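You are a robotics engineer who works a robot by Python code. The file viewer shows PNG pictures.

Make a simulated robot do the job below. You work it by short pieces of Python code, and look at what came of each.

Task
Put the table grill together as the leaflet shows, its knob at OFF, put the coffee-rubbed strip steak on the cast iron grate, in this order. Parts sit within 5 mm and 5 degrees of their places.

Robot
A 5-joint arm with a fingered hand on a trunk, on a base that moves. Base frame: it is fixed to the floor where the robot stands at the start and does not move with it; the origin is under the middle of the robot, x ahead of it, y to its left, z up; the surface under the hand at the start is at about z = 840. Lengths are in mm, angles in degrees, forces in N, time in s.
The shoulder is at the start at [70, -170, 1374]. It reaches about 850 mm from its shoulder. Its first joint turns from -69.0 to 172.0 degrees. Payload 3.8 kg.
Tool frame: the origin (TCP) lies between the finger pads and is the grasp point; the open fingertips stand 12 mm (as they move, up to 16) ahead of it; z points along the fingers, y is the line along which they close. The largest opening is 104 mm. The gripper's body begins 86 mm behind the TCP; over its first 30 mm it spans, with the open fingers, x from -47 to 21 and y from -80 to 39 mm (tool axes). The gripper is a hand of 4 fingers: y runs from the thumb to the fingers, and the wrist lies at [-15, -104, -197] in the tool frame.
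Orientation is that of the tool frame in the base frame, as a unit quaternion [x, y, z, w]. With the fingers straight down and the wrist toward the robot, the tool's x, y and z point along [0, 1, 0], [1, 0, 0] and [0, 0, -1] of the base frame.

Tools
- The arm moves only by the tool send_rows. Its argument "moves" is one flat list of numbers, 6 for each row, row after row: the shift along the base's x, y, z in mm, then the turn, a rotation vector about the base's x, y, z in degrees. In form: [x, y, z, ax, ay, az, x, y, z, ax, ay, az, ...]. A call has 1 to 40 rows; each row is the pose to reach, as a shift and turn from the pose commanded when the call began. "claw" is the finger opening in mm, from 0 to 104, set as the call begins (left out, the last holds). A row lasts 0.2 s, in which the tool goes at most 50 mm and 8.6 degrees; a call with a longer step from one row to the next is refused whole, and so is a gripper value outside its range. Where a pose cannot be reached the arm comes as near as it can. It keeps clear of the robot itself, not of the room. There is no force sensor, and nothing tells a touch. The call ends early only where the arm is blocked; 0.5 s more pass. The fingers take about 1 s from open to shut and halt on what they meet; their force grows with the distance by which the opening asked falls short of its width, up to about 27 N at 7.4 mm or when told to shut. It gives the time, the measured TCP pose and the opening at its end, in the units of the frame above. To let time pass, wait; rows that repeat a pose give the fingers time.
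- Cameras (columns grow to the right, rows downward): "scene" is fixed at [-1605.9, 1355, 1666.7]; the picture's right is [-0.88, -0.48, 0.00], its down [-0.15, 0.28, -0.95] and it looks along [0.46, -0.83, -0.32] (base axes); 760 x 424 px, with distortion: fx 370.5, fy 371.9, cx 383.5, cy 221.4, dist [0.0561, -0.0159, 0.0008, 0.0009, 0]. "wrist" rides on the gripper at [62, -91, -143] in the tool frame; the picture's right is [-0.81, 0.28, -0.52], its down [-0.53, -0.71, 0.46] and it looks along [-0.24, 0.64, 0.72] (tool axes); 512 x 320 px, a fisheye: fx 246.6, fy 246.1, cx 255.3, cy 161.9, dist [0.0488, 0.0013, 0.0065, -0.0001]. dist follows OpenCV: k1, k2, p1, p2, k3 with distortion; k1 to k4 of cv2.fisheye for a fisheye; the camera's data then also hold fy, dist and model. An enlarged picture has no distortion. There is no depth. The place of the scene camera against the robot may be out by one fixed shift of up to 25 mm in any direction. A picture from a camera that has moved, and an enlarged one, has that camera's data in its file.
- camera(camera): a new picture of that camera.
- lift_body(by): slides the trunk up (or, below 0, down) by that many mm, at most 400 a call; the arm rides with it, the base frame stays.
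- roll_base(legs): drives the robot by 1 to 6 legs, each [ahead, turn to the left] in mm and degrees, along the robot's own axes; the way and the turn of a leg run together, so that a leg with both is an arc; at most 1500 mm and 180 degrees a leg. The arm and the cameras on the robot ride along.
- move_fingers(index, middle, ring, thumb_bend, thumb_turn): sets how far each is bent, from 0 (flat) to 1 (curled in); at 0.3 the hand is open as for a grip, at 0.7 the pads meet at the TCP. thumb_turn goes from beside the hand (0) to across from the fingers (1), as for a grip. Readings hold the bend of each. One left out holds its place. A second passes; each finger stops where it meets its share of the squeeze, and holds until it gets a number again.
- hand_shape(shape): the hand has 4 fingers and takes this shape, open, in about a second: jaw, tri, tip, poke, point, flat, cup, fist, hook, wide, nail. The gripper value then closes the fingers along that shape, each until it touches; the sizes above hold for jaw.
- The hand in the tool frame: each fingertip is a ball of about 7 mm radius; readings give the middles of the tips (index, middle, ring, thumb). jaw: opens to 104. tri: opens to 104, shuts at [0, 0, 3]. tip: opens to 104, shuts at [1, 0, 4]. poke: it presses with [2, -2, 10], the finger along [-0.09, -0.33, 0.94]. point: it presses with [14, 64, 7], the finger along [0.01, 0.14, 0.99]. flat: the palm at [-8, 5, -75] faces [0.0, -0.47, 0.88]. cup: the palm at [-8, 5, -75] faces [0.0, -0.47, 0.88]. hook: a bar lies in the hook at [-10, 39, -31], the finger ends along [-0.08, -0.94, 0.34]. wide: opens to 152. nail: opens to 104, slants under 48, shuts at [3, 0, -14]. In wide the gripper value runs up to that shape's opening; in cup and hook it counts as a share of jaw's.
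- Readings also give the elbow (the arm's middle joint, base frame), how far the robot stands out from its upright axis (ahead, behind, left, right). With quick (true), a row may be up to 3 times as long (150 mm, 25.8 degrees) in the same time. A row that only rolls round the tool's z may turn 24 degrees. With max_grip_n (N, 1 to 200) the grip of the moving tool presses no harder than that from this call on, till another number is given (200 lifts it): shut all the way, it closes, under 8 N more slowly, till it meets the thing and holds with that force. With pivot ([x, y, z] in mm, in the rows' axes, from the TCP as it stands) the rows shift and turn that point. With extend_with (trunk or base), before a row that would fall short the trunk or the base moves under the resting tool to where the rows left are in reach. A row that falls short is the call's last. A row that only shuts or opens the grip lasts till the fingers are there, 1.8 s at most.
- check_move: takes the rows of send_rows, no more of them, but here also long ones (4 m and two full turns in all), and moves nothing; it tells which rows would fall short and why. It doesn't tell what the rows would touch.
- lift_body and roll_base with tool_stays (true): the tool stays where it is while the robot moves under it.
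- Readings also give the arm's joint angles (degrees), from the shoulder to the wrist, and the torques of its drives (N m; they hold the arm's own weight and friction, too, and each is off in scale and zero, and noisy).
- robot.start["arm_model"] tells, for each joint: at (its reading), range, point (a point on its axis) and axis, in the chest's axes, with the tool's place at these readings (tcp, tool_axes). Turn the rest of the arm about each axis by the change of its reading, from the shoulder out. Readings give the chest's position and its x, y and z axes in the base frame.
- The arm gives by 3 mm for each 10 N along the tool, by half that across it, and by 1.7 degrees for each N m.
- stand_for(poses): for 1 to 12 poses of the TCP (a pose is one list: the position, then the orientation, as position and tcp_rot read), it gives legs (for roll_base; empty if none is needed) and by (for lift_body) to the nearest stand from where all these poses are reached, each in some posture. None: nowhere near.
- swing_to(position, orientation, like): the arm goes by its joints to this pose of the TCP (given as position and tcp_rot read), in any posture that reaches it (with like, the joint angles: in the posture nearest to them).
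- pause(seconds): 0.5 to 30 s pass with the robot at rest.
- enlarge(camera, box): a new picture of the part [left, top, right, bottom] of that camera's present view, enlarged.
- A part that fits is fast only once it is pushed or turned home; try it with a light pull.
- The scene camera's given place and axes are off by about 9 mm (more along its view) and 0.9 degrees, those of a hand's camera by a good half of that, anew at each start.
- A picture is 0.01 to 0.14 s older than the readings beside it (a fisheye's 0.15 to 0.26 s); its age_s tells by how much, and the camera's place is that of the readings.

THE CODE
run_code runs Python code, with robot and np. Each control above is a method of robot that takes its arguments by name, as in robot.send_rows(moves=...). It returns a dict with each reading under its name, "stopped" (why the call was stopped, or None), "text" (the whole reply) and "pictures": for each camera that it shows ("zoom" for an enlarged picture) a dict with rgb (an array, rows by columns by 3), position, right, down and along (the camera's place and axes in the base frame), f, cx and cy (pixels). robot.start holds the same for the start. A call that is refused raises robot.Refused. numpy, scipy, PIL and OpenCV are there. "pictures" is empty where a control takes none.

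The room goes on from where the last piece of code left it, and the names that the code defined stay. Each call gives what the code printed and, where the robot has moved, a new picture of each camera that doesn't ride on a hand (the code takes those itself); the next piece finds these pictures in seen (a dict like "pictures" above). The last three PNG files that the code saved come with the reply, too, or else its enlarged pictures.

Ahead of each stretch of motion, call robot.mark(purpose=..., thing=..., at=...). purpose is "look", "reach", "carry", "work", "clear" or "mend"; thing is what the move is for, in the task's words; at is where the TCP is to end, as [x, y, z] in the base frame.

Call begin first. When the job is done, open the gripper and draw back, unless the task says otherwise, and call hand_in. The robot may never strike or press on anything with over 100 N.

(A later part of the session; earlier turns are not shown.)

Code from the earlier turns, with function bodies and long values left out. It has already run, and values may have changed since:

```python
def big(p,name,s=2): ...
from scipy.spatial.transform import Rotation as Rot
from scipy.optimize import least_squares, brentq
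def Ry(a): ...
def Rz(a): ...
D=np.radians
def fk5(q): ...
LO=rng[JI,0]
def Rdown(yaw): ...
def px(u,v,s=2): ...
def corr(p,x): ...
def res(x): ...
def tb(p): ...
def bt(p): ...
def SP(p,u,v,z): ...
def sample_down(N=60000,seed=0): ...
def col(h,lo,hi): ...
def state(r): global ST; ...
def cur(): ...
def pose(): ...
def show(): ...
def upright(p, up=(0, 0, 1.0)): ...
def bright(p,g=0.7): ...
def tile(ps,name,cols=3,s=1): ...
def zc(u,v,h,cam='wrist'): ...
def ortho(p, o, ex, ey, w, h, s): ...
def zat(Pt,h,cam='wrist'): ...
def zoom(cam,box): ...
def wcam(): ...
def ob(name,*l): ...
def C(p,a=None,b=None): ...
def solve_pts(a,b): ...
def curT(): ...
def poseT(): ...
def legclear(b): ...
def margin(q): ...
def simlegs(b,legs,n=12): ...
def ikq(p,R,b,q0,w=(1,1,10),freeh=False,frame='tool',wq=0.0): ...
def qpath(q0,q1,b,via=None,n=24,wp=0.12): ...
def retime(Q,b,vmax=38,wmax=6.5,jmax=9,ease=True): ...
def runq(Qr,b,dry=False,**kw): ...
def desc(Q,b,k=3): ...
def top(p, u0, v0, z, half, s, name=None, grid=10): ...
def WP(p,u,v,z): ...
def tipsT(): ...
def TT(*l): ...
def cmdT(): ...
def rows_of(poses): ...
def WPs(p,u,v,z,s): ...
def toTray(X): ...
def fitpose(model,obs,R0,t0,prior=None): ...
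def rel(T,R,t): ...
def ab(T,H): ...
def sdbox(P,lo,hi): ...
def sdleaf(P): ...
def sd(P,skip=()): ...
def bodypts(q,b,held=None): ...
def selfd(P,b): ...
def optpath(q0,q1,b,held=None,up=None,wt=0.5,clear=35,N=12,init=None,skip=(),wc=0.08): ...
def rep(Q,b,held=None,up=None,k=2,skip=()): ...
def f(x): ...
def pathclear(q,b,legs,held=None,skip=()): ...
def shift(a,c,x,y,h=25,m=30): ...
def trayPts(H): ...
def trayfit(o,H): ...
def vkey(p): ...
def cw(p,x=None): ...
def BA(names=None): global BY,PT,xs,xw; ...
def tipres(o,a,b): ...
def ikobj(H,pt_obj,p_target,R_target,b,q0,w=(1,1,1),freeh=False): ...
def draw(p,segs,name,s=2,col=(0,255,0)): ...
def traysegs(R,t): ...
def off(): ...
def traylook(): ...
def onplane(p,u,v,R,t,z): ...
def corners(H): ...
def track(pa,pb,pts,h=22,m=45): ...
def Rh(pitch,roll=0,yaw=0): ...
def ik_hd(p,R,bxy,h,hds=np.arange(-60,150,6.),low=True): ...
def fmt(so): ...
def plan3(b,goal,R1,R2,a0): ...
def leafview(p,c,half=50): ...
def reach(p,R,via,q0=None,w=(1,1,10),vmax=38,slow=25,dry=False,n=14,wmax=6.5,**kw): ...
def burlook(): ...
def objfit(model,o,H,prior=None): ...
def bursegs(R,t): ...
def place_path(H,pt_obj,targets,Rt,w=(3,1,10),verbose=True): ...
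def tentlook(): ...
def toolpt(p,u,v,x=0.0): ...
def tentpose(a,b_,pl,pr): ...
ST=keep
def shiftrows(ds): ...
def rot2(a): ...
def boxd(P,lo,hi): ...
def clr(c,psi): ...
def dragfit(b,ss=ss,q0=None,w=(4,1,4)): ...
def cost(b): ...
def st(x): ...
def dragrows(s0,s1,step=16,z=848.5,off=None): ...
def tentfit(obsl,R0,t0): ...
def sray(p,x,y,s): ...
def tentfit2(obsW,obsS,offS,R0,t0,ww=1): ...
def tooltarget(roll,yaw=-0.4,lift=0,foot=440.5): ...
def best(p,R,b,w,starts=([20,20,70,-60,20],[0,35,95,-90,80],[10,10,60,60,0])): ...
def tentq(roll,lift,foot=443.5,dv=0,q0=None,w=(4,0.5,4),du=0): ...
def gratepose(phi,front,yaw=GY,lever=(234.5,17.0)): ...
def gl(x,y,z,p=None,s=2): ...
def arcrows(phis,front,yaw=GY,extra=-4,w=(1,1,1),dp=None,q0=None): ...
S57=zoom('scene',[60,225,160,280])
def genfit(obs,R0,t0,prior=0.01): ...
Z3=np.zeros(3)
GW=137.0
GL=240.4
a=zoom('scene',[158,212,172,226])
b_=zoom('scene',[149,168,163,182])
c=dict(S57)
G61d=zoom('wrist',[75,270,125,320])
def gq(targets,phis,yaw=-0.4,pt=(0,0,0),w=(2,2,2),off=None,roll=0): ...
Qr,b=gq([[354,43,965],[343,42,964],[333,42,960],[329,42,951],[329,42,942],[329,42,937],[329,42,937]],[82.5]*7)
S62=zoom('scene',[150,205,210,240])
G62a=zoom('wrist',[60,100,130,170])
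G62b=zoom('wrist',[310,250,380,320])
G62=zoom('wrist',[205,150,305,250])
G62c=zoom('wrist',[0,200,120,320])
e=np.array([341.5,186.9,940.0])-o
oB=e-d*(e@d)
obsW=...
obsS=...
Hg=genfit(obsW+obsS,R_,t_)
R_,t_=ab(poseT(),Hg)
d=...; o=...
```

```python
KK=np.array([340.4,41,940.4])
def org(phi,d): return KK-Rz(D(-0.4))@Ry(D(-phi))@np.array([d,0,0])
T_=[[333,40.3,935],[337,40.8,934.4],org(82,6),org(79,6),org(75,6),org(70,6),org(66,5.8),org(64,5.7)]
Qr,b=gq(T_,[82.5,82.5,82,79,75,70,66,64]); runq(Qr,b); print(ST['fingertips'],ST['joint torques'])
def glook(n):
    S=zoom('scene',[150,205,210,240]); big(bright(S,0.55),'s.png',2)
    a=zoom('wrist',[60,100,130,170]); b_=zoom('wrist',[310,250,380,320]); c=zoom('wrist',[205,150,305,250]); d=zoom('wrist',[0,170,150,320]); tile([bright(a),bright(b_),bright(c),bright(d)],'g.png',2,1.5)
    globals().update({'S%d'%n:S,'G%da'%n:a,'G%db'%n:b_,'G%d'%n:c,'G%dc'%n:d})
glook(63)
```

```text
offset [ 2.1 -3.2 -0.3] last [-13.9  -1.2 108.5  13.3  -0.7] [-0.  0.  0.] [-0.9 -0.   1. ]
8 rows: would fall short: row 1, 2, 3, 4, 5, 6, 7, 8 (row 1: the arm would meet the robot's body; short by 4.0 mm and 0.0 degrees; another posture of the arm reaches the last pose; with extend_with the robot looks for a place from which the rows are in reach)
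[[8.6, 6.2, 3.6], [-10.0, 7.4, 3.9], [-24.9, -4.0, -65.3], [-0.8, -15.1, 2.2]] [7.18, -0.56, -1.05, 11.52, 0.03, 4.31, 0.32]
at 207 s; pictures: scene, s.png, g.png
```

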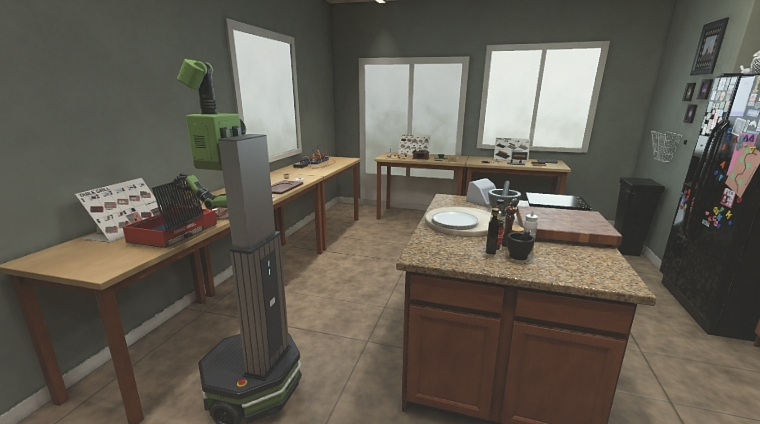

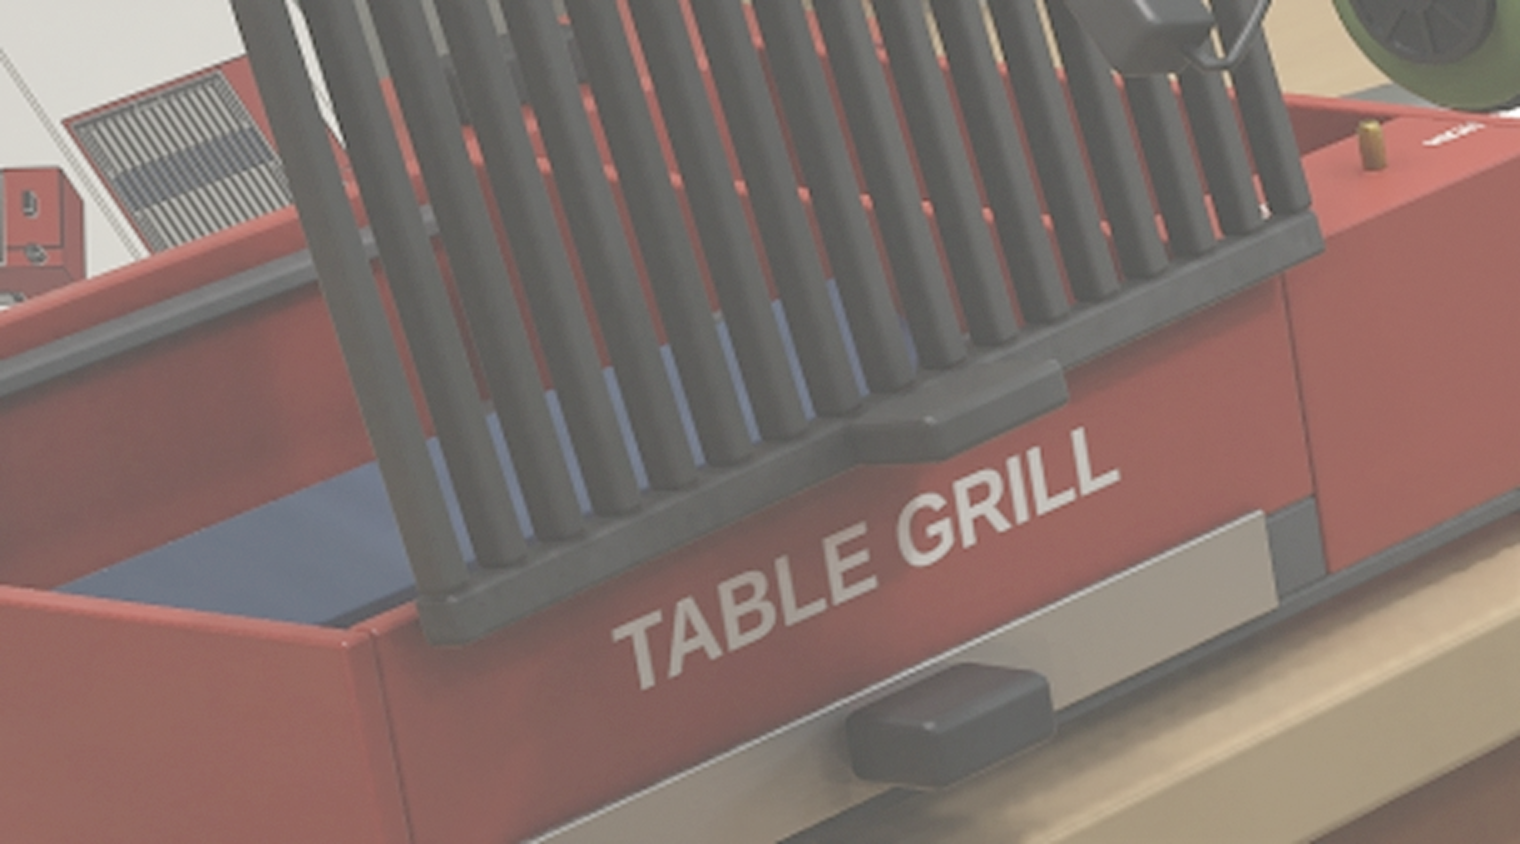

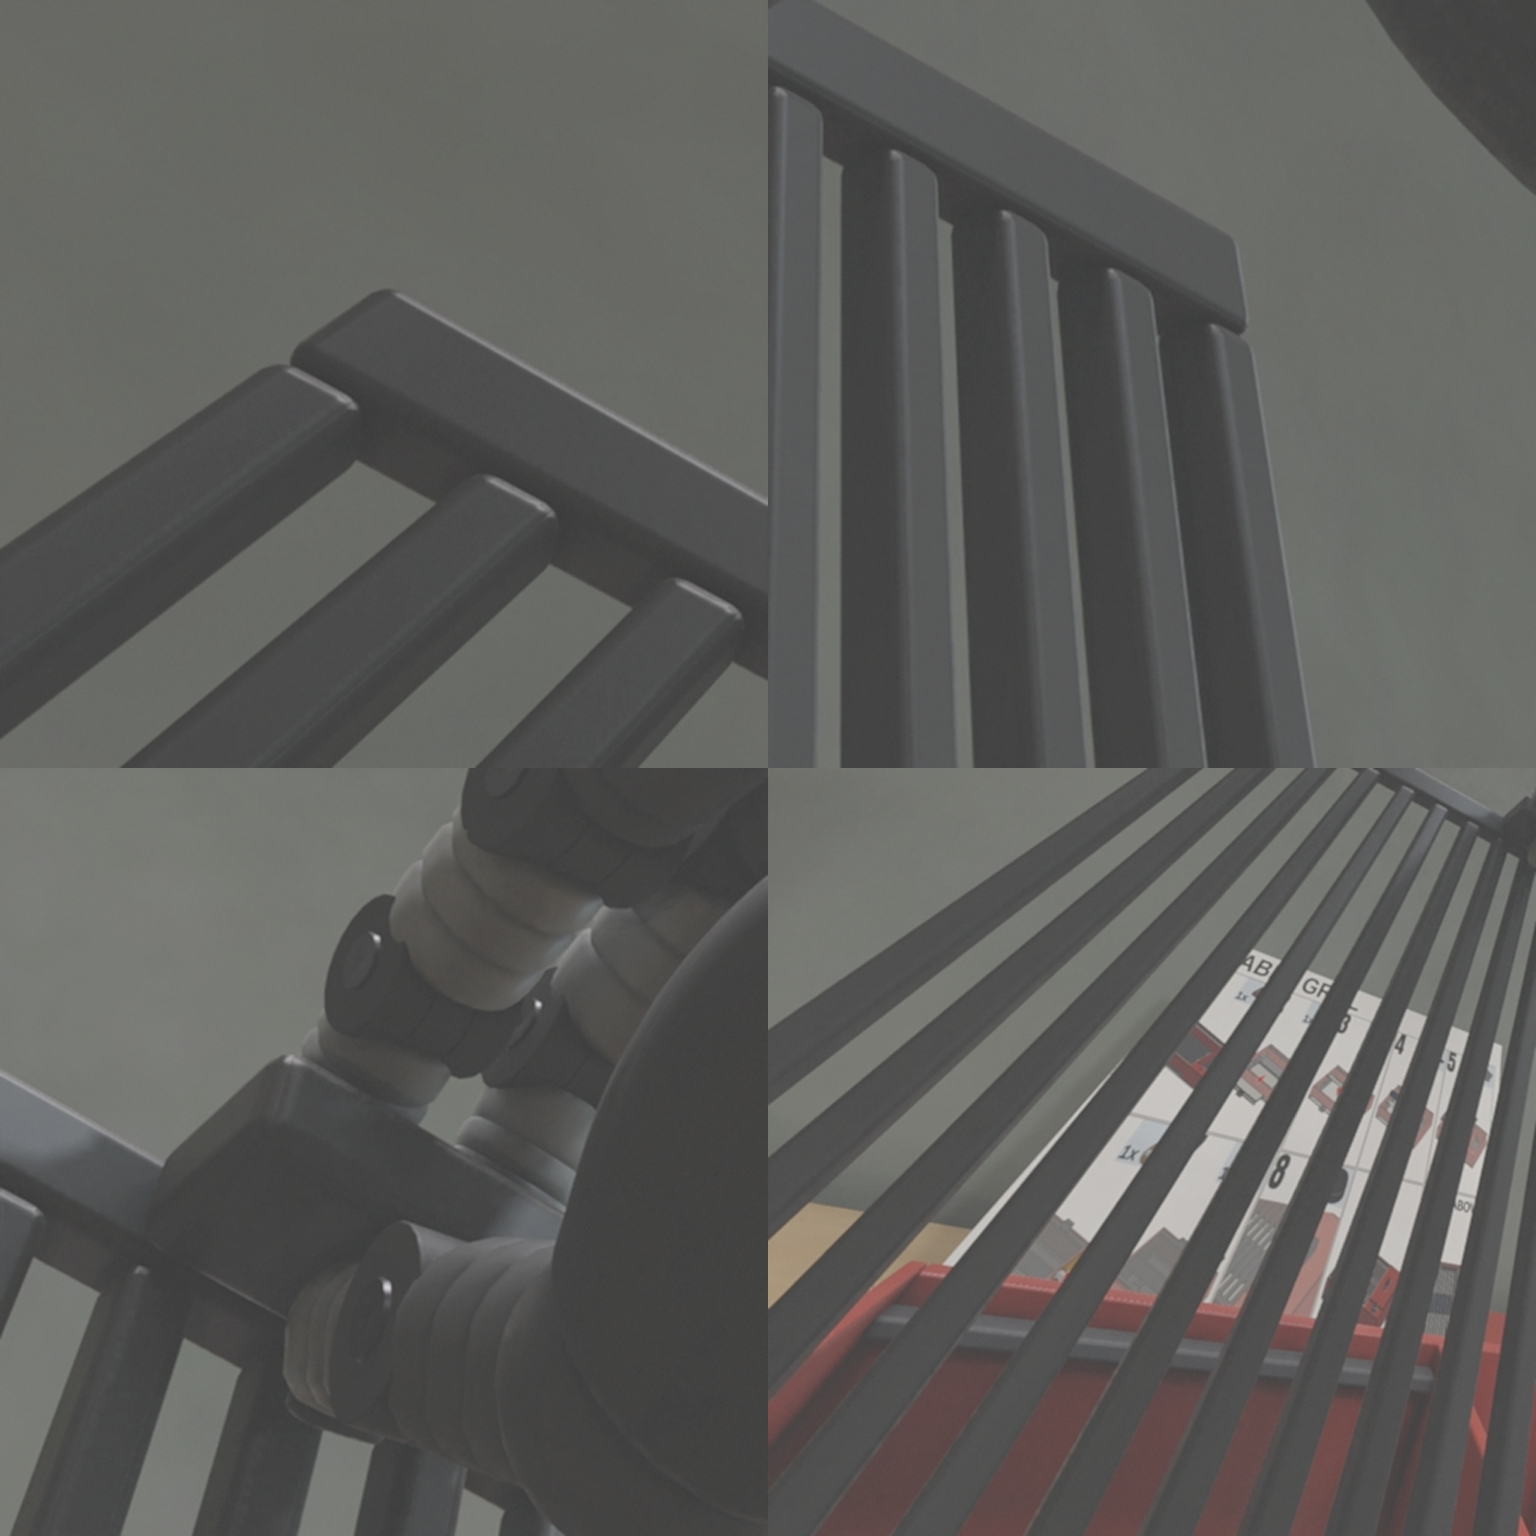

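```python
LO0=LO.copy(); LO[1]=-1.2
off=np.array([1.0,-0.8,-0.3])
q,b=curT(); qq=q
for tg,ph in zip(T_,[82.5,82.5,82,79,75,70,66,64]):
    qq,_,e,a=ikobj(Hg,(0,0,0),np.array(tg)-off,Rz(D(-0.4))@Ry(D(-ph)),b,qq,w=(3,1,1)); print(np.round(qq,1),np.round(a,1))
Qr,b=gq(T_,[82.5,82.5,82,79,75,70,66,64],w=(3,1,1),off=off); runq(Qr,b,dry=True)
```

```text
[-22.1   0.4 103.8  44.5   1.5] [-0.8  0.1  2. ]
[-21.4   0.3 103.3  44.5   1.4] [-0.7  0.1  1.9]
[-20.9   0.2 103.3  43.4   1.4] [-0.7  0.1  1.9]
[-20.    0.3 104.7  38.2   1.5] [-0.6  0.1  2. ]
[-18.7   0.3 106.2  31.3   1.6] [-0.5  0.1  2.1]
[-16.6   0.3 107.5  22.9   1.6] [-0.3  0.1  2.1]
[-14.6   0.3 108.2  16.3   1.6] [-0.2  0.   2. ]
[-13.6   0.3 108.3  13.1   1.5] [-0.2  0.   2. ]
offset [ 1.  -0.8 -0.3] last [-13.6   0.3 108.3  13.1   1.5] [ 0.  0. -0.] [-0.2  0.   2. ]
8 rows: every row is in reach
at 207 s; pictures: scene
```

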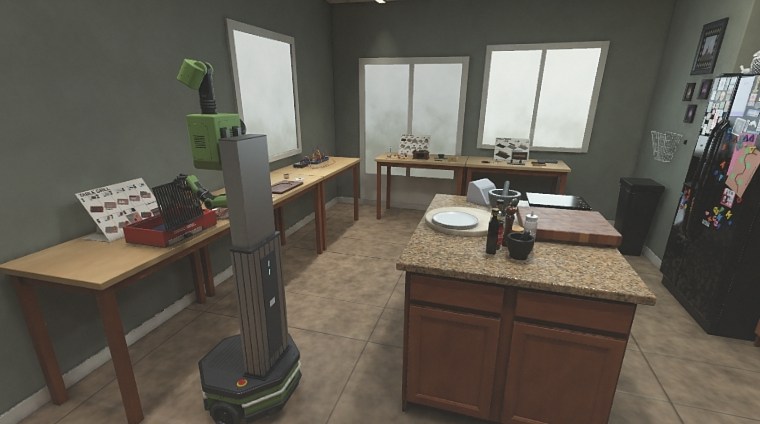

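```python
runq(Qr,b); print(ST['fingertips'],ST['joint torques'],poseT()[0]-cmdT())
glook(63)
```

```text
t 209.3 stopped None | tcp(table) [ 423.1   42.4 1157.1] w 4.6 | base(table) [-102.6  196.5 1468.7] hd 0.19 | q [-13.3   0.4 107.8  13.6   1. ] | model err [0.5 1.  2.2] [-0.  -0.2 -0.1]
[[6.9, 6.3, 3.2], [-7.0, 7.4, 3.3], [-24.9, -4.0, -65.3], [-0.6, -13.4, 1.8]] [12.51, -0.45, -0.91, 12.19, 0.06, 4.56, 0.38] [ 0.7 -0.9 -2.4]
at 209 s; pictures: scene, s.png, g.png
```

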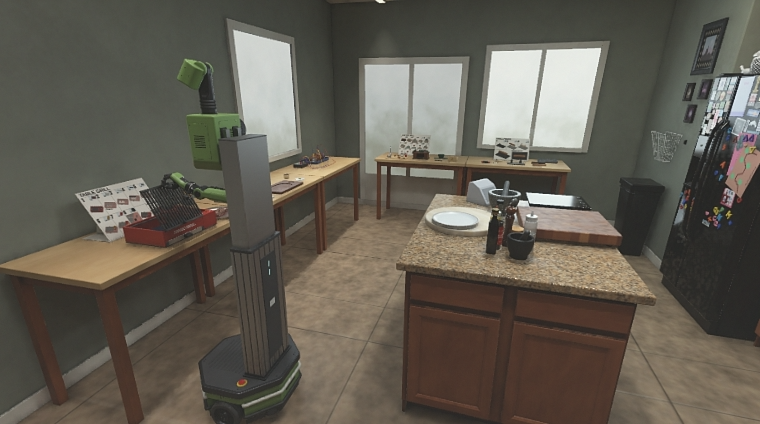

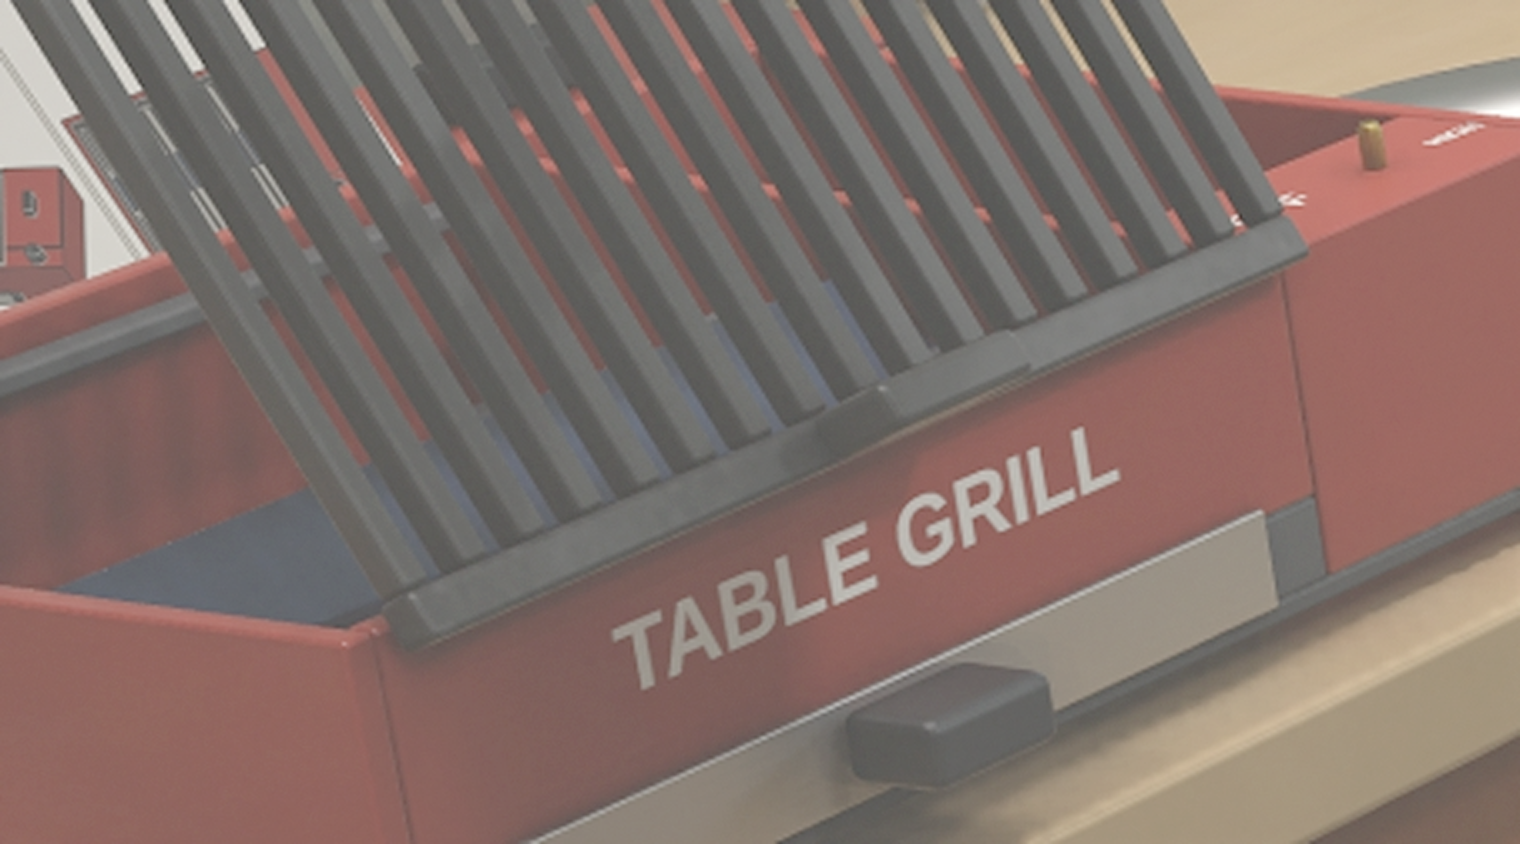

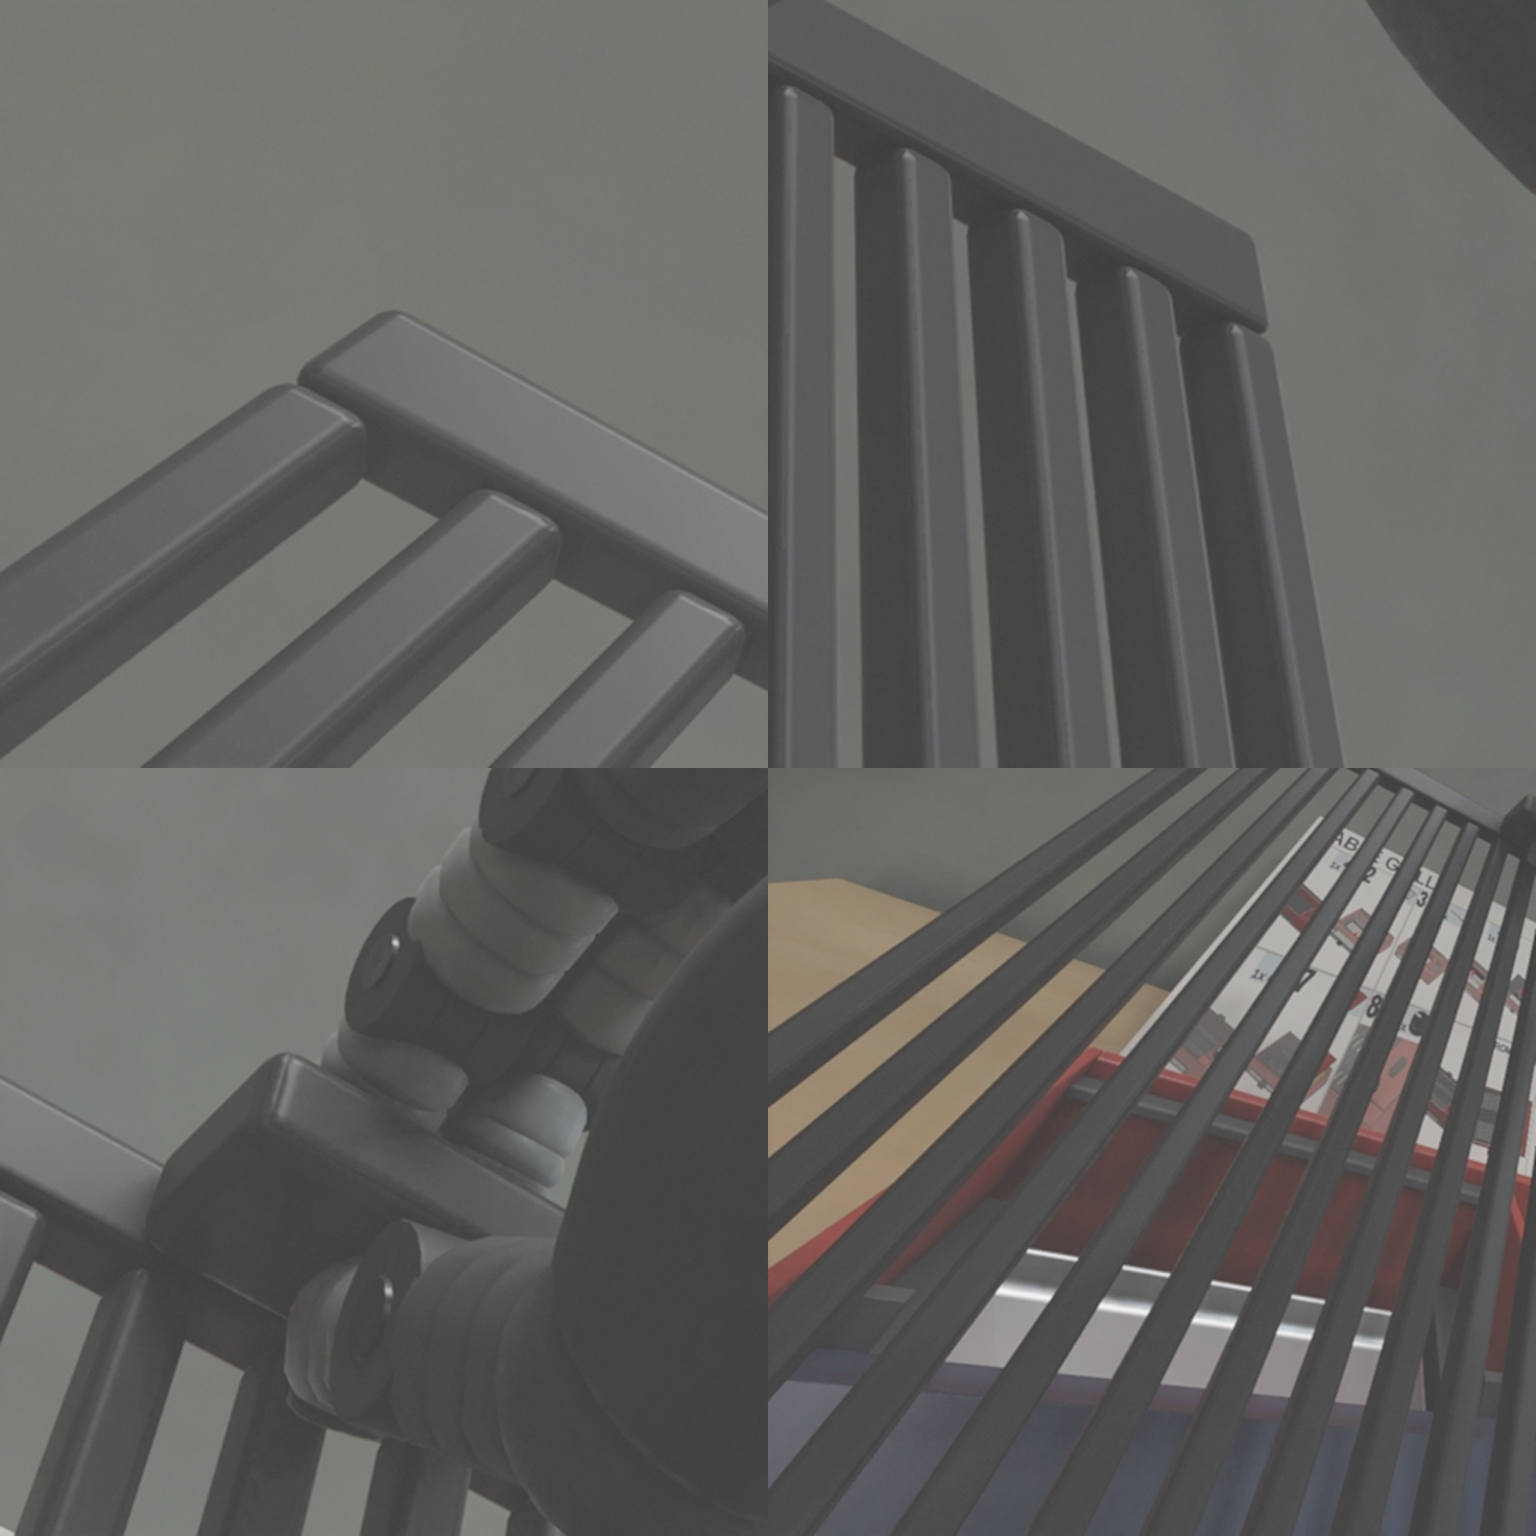

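```python
def gfit(n,w6,sl,ww=1):
    global Hg
    g=globals(); a,b_,c,S=g['G%da'%n],g['G%db'%n],g['G%d'%n],g['S%d'%n]
    obsW=[(a,*w6[0],1.5,[GL,GW,9],ww,Z3),(a,*w6[1],1.5,[GL-11,GW,9],ww,Z3),(b_,w6[2][0]-768,w6[2][1],1.5,[GL,-GW,9],ww,Z3),(b_,w6[3][0]-768,w6[3][1],1.5,[GL-11,-GW,9],ww,Z3),
      (c,w6[4][0],w6[4][1]-768,1.5,[GL-0.5,22,31],0.7*ww,Z3),(c,w6[5][0],w6[5][1]-768,1.5,[GL-10.5,22,31],0.7*ww,Z3)]
    obsS=[(S,x,y,2,P,1,oB) for x,y,P in sl]
    R_,t_=ab(poseT(),Hg); Hg=genfit(obsW+obsS,R_,t_); R_,t_=ab(poseT(),Hg)
    for y in (GW,-GW):
        Kp=KK+Rz(D(-0.4))@np.array([0,y,0]); print('corner',R_@[0,y,0]+t_,'rim edge in grate (d,.,gap)',R_.T@(Kp-t_),'back corner',R_@[GL,y,0]+t_)
gfit(63,[(392,305),(294,378),(1255,235),(1269,333),(283,1049),(261,1122)],[(408,653,[0,GW,0]),(428,629,[0,GW,9]),(381,607,[11,GW,0]),(1309,255,[0,-GW,9]),(893,415,[0.5,22,31]),(1031,366,[0.5,-22,31])])
print('back inner corners',WPs(G63c,1090-768,1062-768,940.4,1.5),WPs(G63c,1490-768,1178-768,940.4,1.5))
```

```text
res [2.6 2.9 1.5 1.4 1.6 1.6 0.4 2.  0.2 2.6 3.1 0.6] pos [331.   43.  937.9] ZYX [  0.2 -61.   -0.9] | in tool [ 0.3  9.9 -1.6] [-237.3   -0.7   15.2]
corner [332.5 180.  936.8] rim edge in grate (d,.,gap) [  7.4 135.1  -6. ] back corner [ 449.2  180.4 1147. ]
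corner [329.5 -94.  939. ] rim edge in grate (d,.,gap) [   6.1 -138.9   -8. ] back corner [ 446.2  -93.6 1149.2]
back inner corners [582.5 178.6 940.4] [580.7 -87.6 940.4]
at 209 s; pictures: none, as the robot has not moved
```

```python
S63t=zoom('scene',[130,175,200,225]); big(bright(S63t,0.55),'s.png',2)
```

```text
at 209 s; pictures: s.png
```

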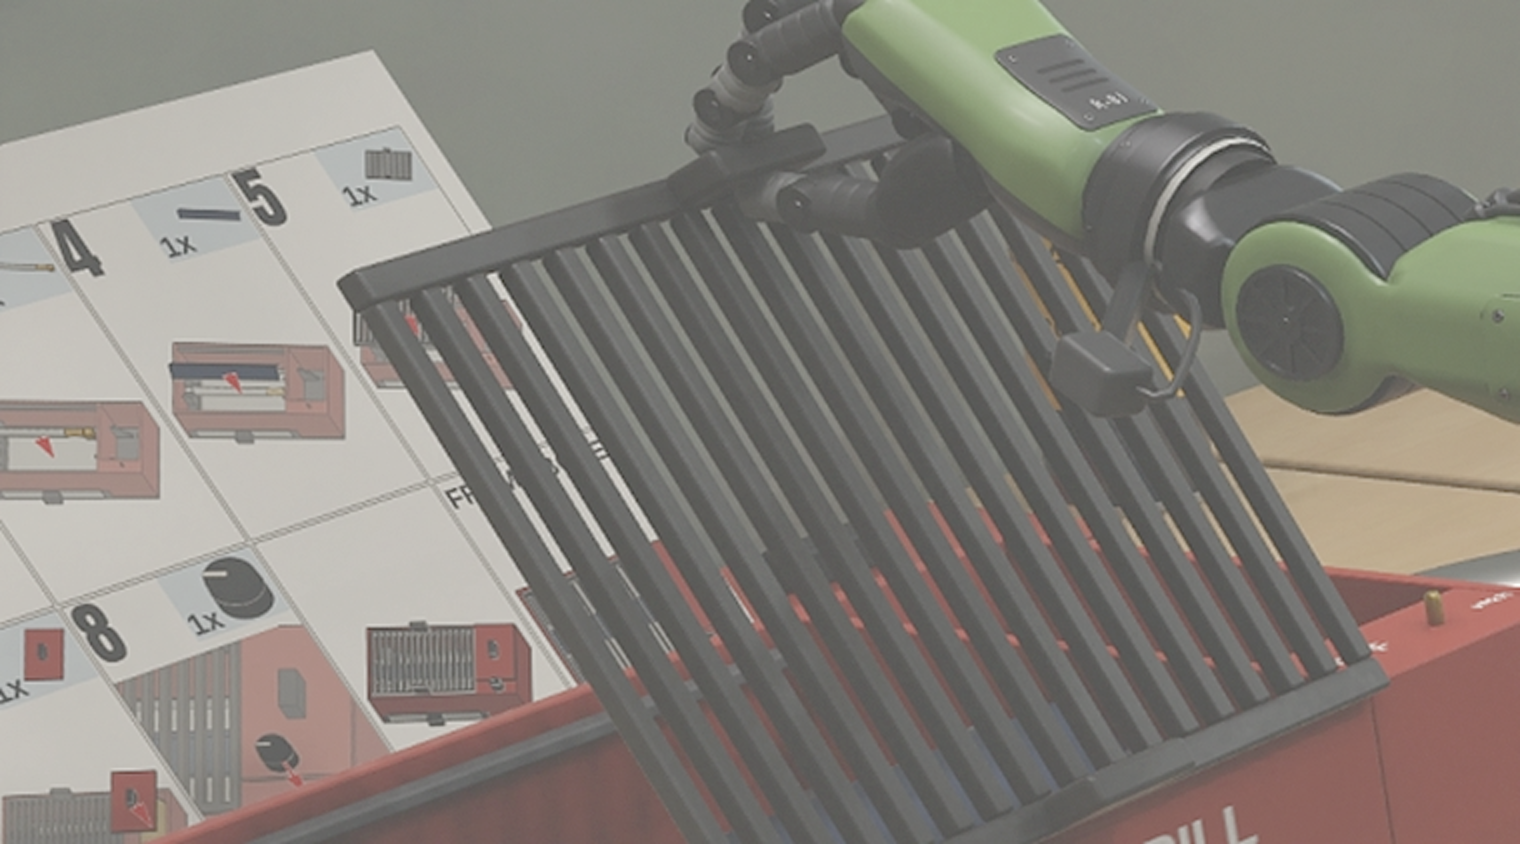

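```python
def gfit2(n,w6,sl,phi0,sig=(0.15,0.4,0.3)):
    "grate on the rim's outer edge; free: phi,d,v,in-plane turn, and the readings' shift"
    global Hg,FO_
    g=globals(); a,b_,c=g['G%da'%n],g['G%db'%n],g['G%d'%n]
    oW=[(a,*w6[0],[GL,GW,9]),(a,*w6[1],[GL-11,GW,9]),(b_,w6[2][0]-768,w6[2][1],[GL,-GW,9]),(b_,w6[3][0]-768,w6[3][1],[GL-11,-GW,9]),(c,w6[4][0],w6[4][1]-768,[GL-0.5,22,31]),(c,w6[5][0],w6[5][1]-768,[GL-10.5,22,31])]
    rw=[(*sray(p,x,y,1.5),np.array(P)) for p,x,y,P in oW]; rs=[(sray(S,x,y,2)[0]+oB,sray(S,x,y,2)[1],np.array(P)) for S,x,y,P in sl]
    def po(x):
        R=Rz(D(-0.4))@Ry(D(-x[0]))@Rz(D(x[3])); return R,KK+Rz(D(-0.4))@np.array([0,x[2],0])-R@np.array([x[1],0,0])
    def f(x):
        R,t=po(x); r=[]
        for o,d,P in rw: e=R@P+t-o-x[4:7]; r+=list(e-d*(e@d))
        for o,d,P in rs: e=R@P+t-o; r+=list(e-d*(e@d))
        return np.r_[r,x[4:7]*np.array(sig)]
    s=least_squares(f,[phi0,6,0,0,0,0,0]); R,t=po(s.x); FO_=s.x[4:7]; Hg=rel(poseT(),R,t-FO_)
    print('res',np.round(np.linalg.norm(s.fun[:-3].reshape(-1,3),axis=1),1)); print('phi,d,dv,turn',s.x[:4],'body-reading',FO_,'in tool',Rot.from_matrix(Rdown(0)@Hg[0]).as_euler('ZYX',degrees=True),Rdown(0)@Hg[1])
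gfit2(63,[(392,305),(294,378),(1255,235),(1269,333),(283,1049),(261,1122)],[(S63,408,653,[0,GW,0]),(S63,428,629,[0,GW,9]),(S63,381,607,[11,GW,0]),(S63,1309,255,[0,-GW,9]),(S63t,336,285,[GL,GW,0]),(S63t,354,269,[GL,GW,9]),(S63t,811,121,[GL-0.5,-22,31])],62)
```

```text
res [1.1 1.3 0.4 0.7 1.1 1.8 0.2 2.5 0.3 0.6 1.8 0.3 1.2]
phi,d,dv,turn [62.9  5.2 -3.1  0.8] body-reading [ 3.2 -2.5  2.3] in tool [ 0.9  8.  -1.1] [-240.3   -3.4   10.3]
at 209 s; pictures: none, as the robot has not moved
```

```python
def lugq(phis,ds,dv=0.5,turn=-0.5,dz=None,off=np.array([0.8,-0.8,-1.0]),w=(1,1,1)):
    q,b=curT(); Qr=[]; lug=np.array([235,0,20.])
    for i,(ph,d) in enumerate(zip(phis,ds)):
        R=Rz(D(-0.4))@Ry(D(-ph)); tg=KK+R@(lug+[-d,dv,0])+[0,0,0 if dz is None else dz[i]]
        q,_,e,a=ikobj(Hg,lug,tg-FO_-off,R@Rz(D(turn)),b,q,w=w); Qr.append(q)
    print('last',q,e,a); return Qr,b
LO[1]=LO0[1]
ph=[61,56.5,51,45,39,33,27.5,23,19.5,18,18]
Qr,b=lugq(ph,np.linspace(5.2,4.5,len(ph)),w=(1,1,1)); print(np.round(np.array(Qr)[:,1],1))
if runq(Qr,b): print(ST['fingertips'],ST['joint torques'],poseT()[0]-cmdT()); glook(64); S64t=zoom('scene',[120,195,190,245]); big(bright(S64t,0.55),'t.png',2)
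```

```text
last [ 15.5   0.3  83.5 -36.    2.4] [ 0. -0.  0.] [0.2 0.  0.3]
[0.5 0.5 0.5 0.5 0.4 0.4 0.4 0.3 0.3 0.3 0.3]
t 211.7 stopped None | tcp(table) [ 552.8   43.5 1032.5] w 3.9 | base(table) [-102.9  196.6 1468.7] hd 0.19 | q [ 15.4   0.2  83.3 -35.3   2.3] | model err [-0.4  0.5  0.7] [-0.  -0.1 -0. ]
[[6.6, 8.2, 3.7], [-7.7, 9.2, 4.4], [-24.9, -4.0, -65.3], [-0.6, -11.6, 1.7]] [20.05, -0.15, -1.47, 9.5, 0.07, 3.29, 0.34] [ 0.7  0.7 -1.6]
at 212 s; pictures: scene, s.png, g.png, t.png
```

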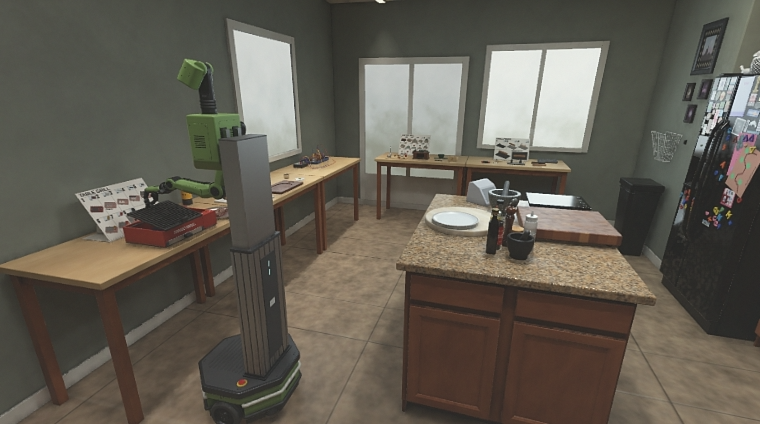

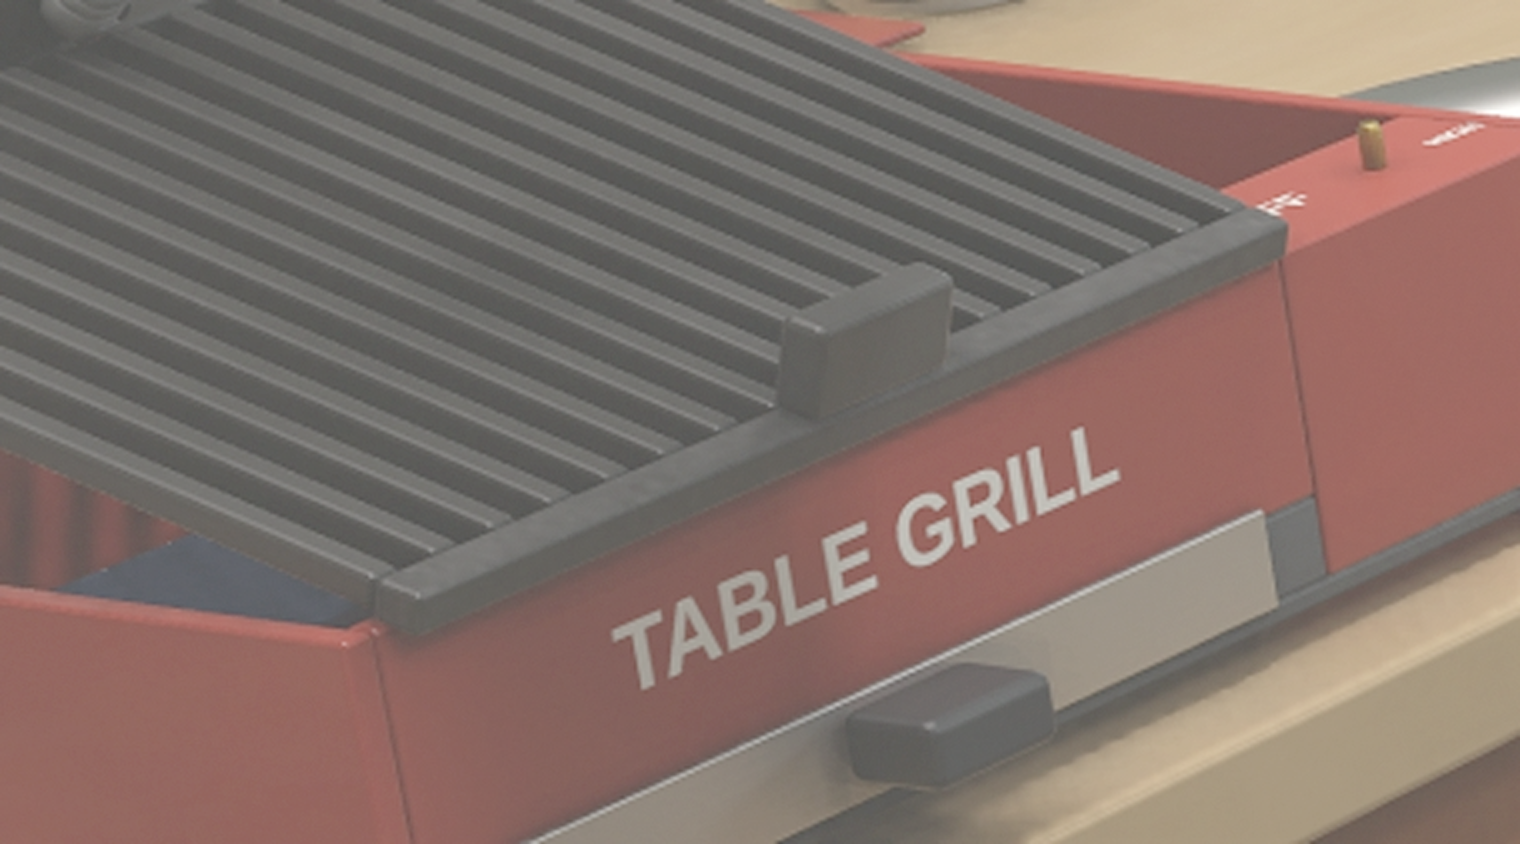

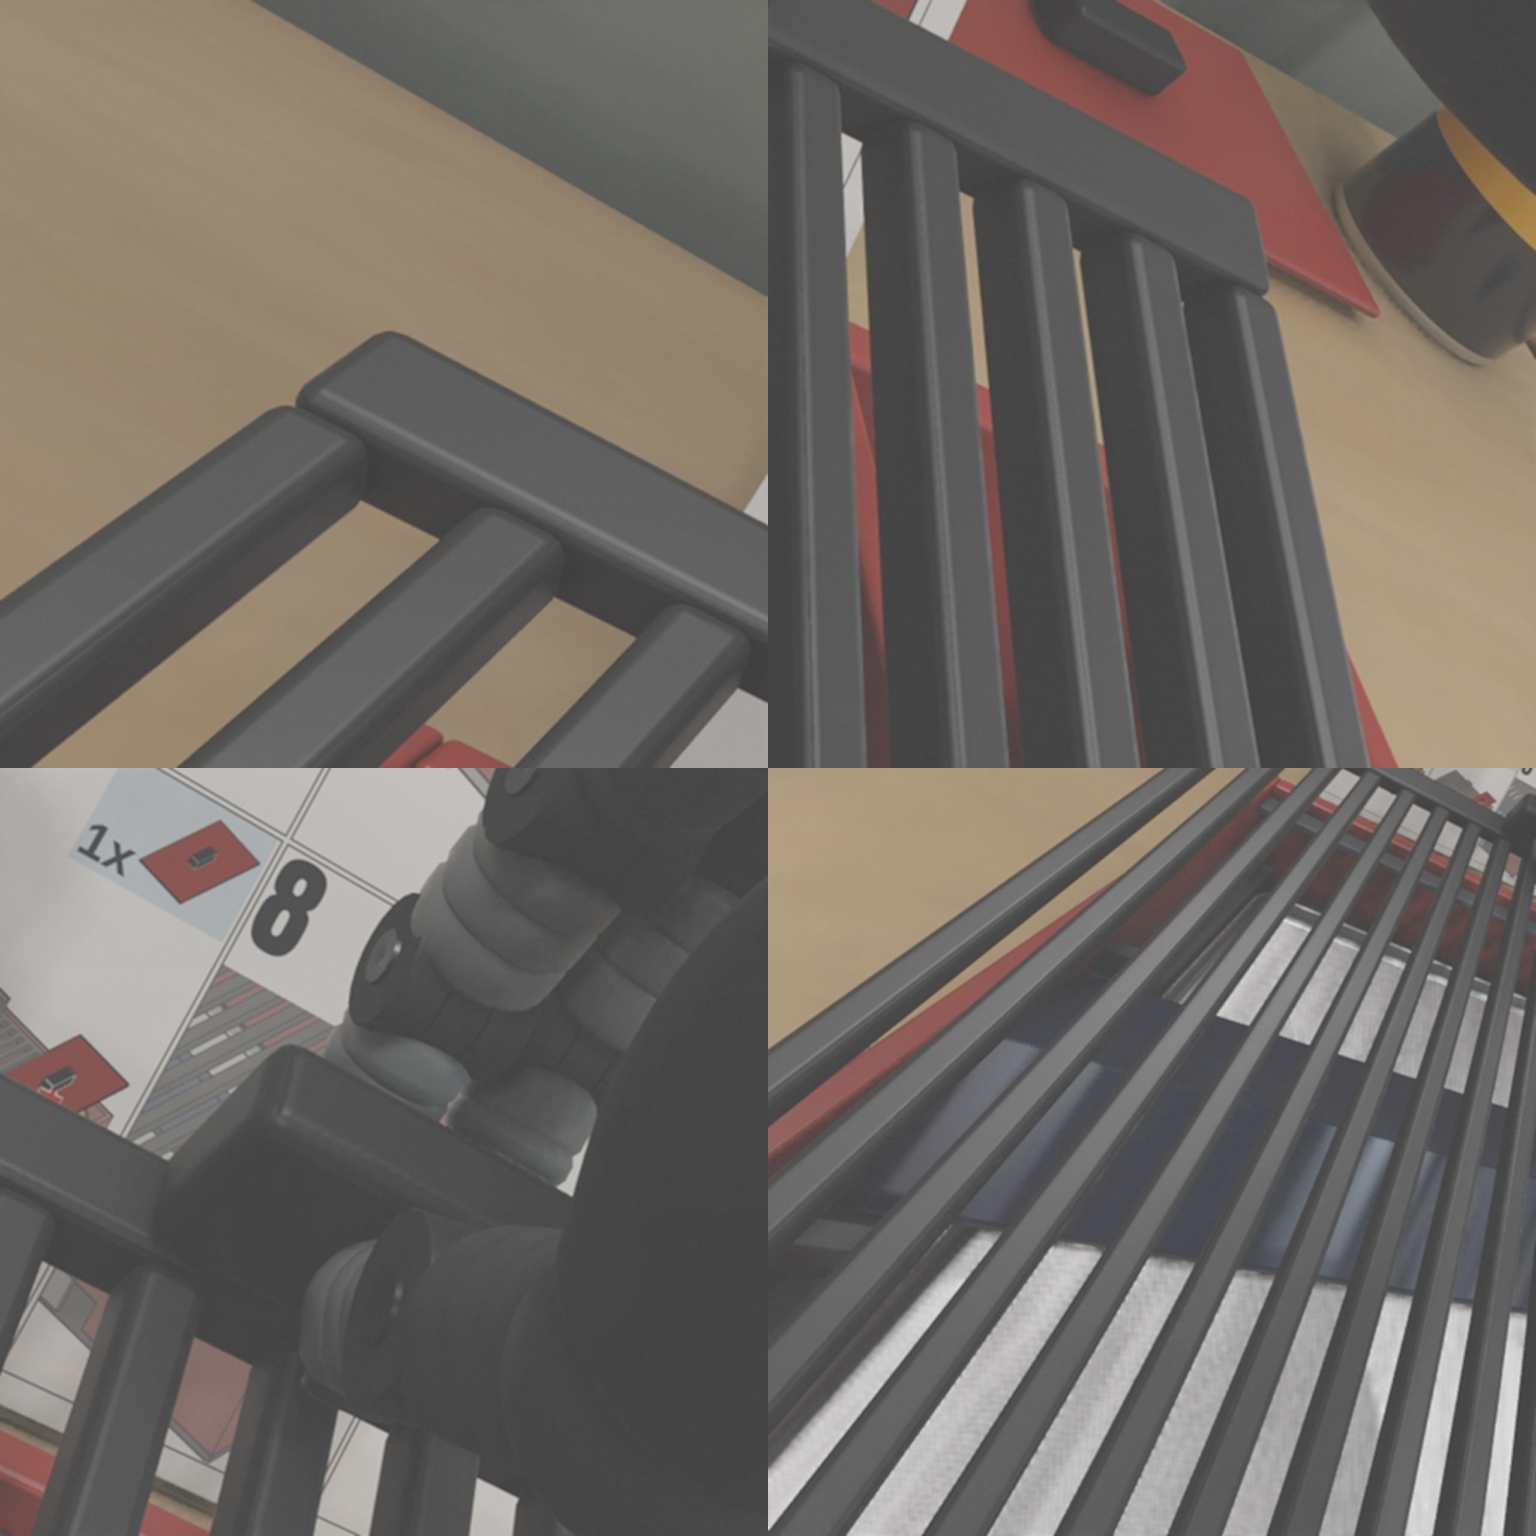

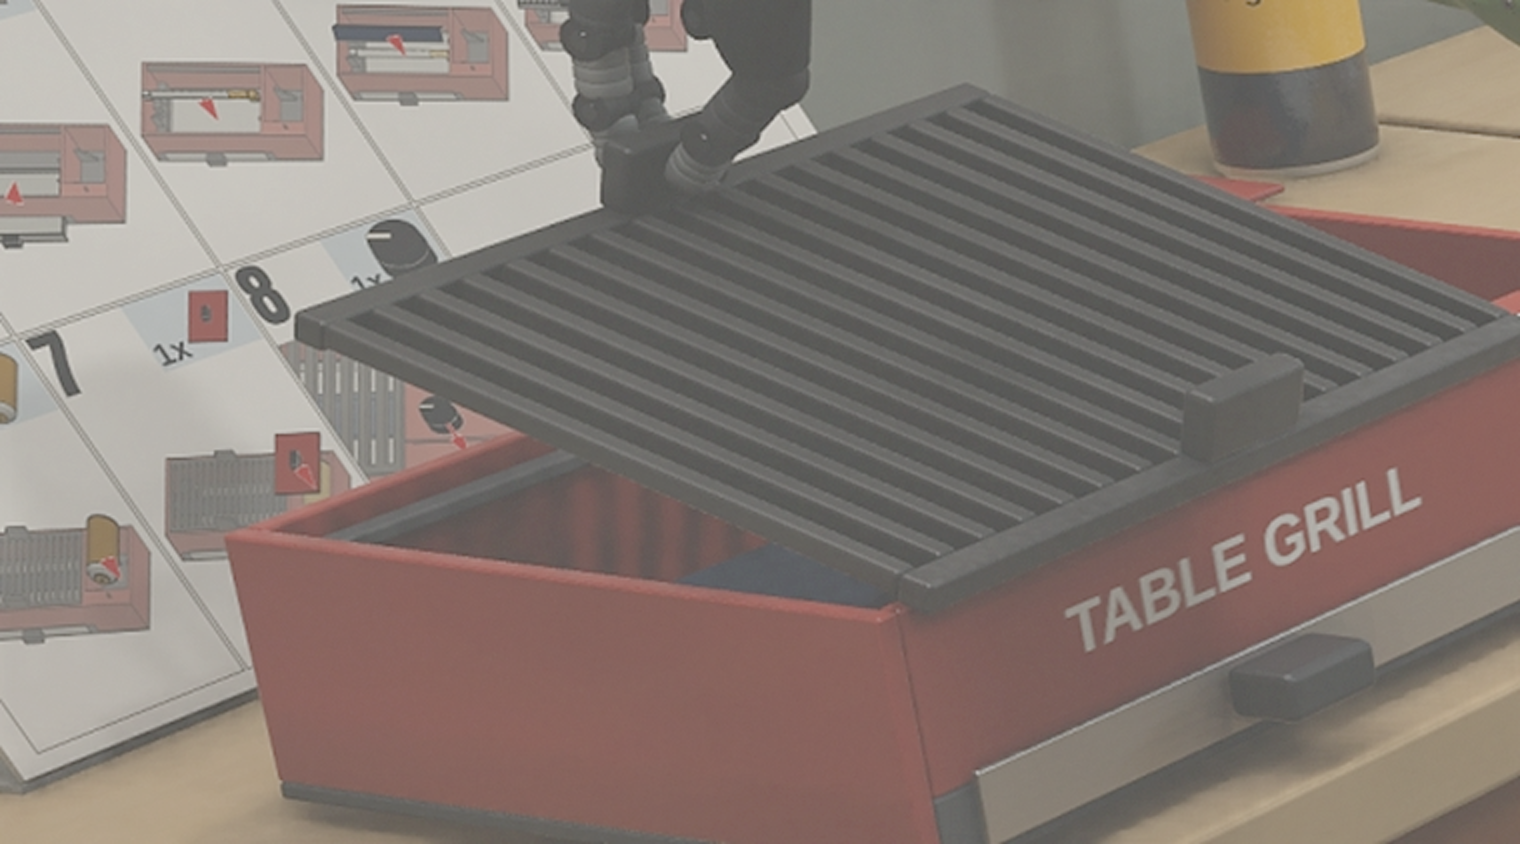

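```python
gfit2(64,[(387,326),(292,400),(1255,198),(1270,296),(290,1040),(267,1112)],[(S64,409,640,[0,GW,0]),(S64,412,603,[0,GW,9]),(S64,375,581,[11,GW,9]),(S64,1286,254,[0,-GW,0]),(S64,1288,221,[0,-GW,9]),(S64t,295,315,[GL,GW,9]),(S64t,294,340,[GL,GW,0]),(S64t,966,82,[GL,-GW,9])],18)
print('back-left seam outer',WPs(G64a,443,737,940.4,1.5)+FO_,'corner',WPs(G64a,428,723,940.4,1.5)+FO_)
```

```text
res [1.2 1.5 0.5 0.8 1.5 1.8 1.5 1.2 0.4 1.  1.  0.7 0.7 1. ]
phi,d,dv,turn [16.8  4.5 -2.6  1. ] body-reading [ 3.6 -1.9 -1.8] in tool [ 2.   9.5 -1.4] [-238.    -9.7   15.6]
back-left seam outer [601.  176.9 938.6] corner [602.1 179.4 938.6]
at 212 s; pictures: none, as the robot has not moved
```

```python
ph=[15.5,12,8.5,6,5,4.8,4.8,4.8,4.8]; ds=[4.5,4.5,4.3,3.5,1,-3,-6.5,-8.8,-8.8]
Qr,b=lugq(ph,ds,dv=-1.3,turn=0,w=(1,1,1))
if runq(Qr,b): print(ST['fingertips'],ST['joint torques'],poseT()[0]-cmdT()); glook(65); S65t=zoom('scene',[120,195,190,245]); big(bright(S65t,0.55),'t.png',2)
```

```text
last [ 26.4   0.4  64.4 -39.6   3.2] [-0. -0.  0.] [0.2 0.  0.2]
t 214.4 stopped None | tcp(table) [580.8  42.3 988.2] w 5.7 | base(table) [-102.5  196.7 1468.7] hd 0.20 | q [ 26.5   0.4  64.2 -39.2   2.9] | model err [ 0.3 -0.6 -0.4] [-0.2 -0.  -0. ]
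[[5.3, 8.4, 4.0], [-13.0, 9.2, 4.0], [-24.9, -4.0, -65.3], [-1.4, -12.0, 2.4]] [21.05, -0.97, -1.13, 8.51, 0.06, 2.4, 0.19] [0.9 0.8 0.8]
at 214 s; pictures: scene, s.png, g.png, t.png
```

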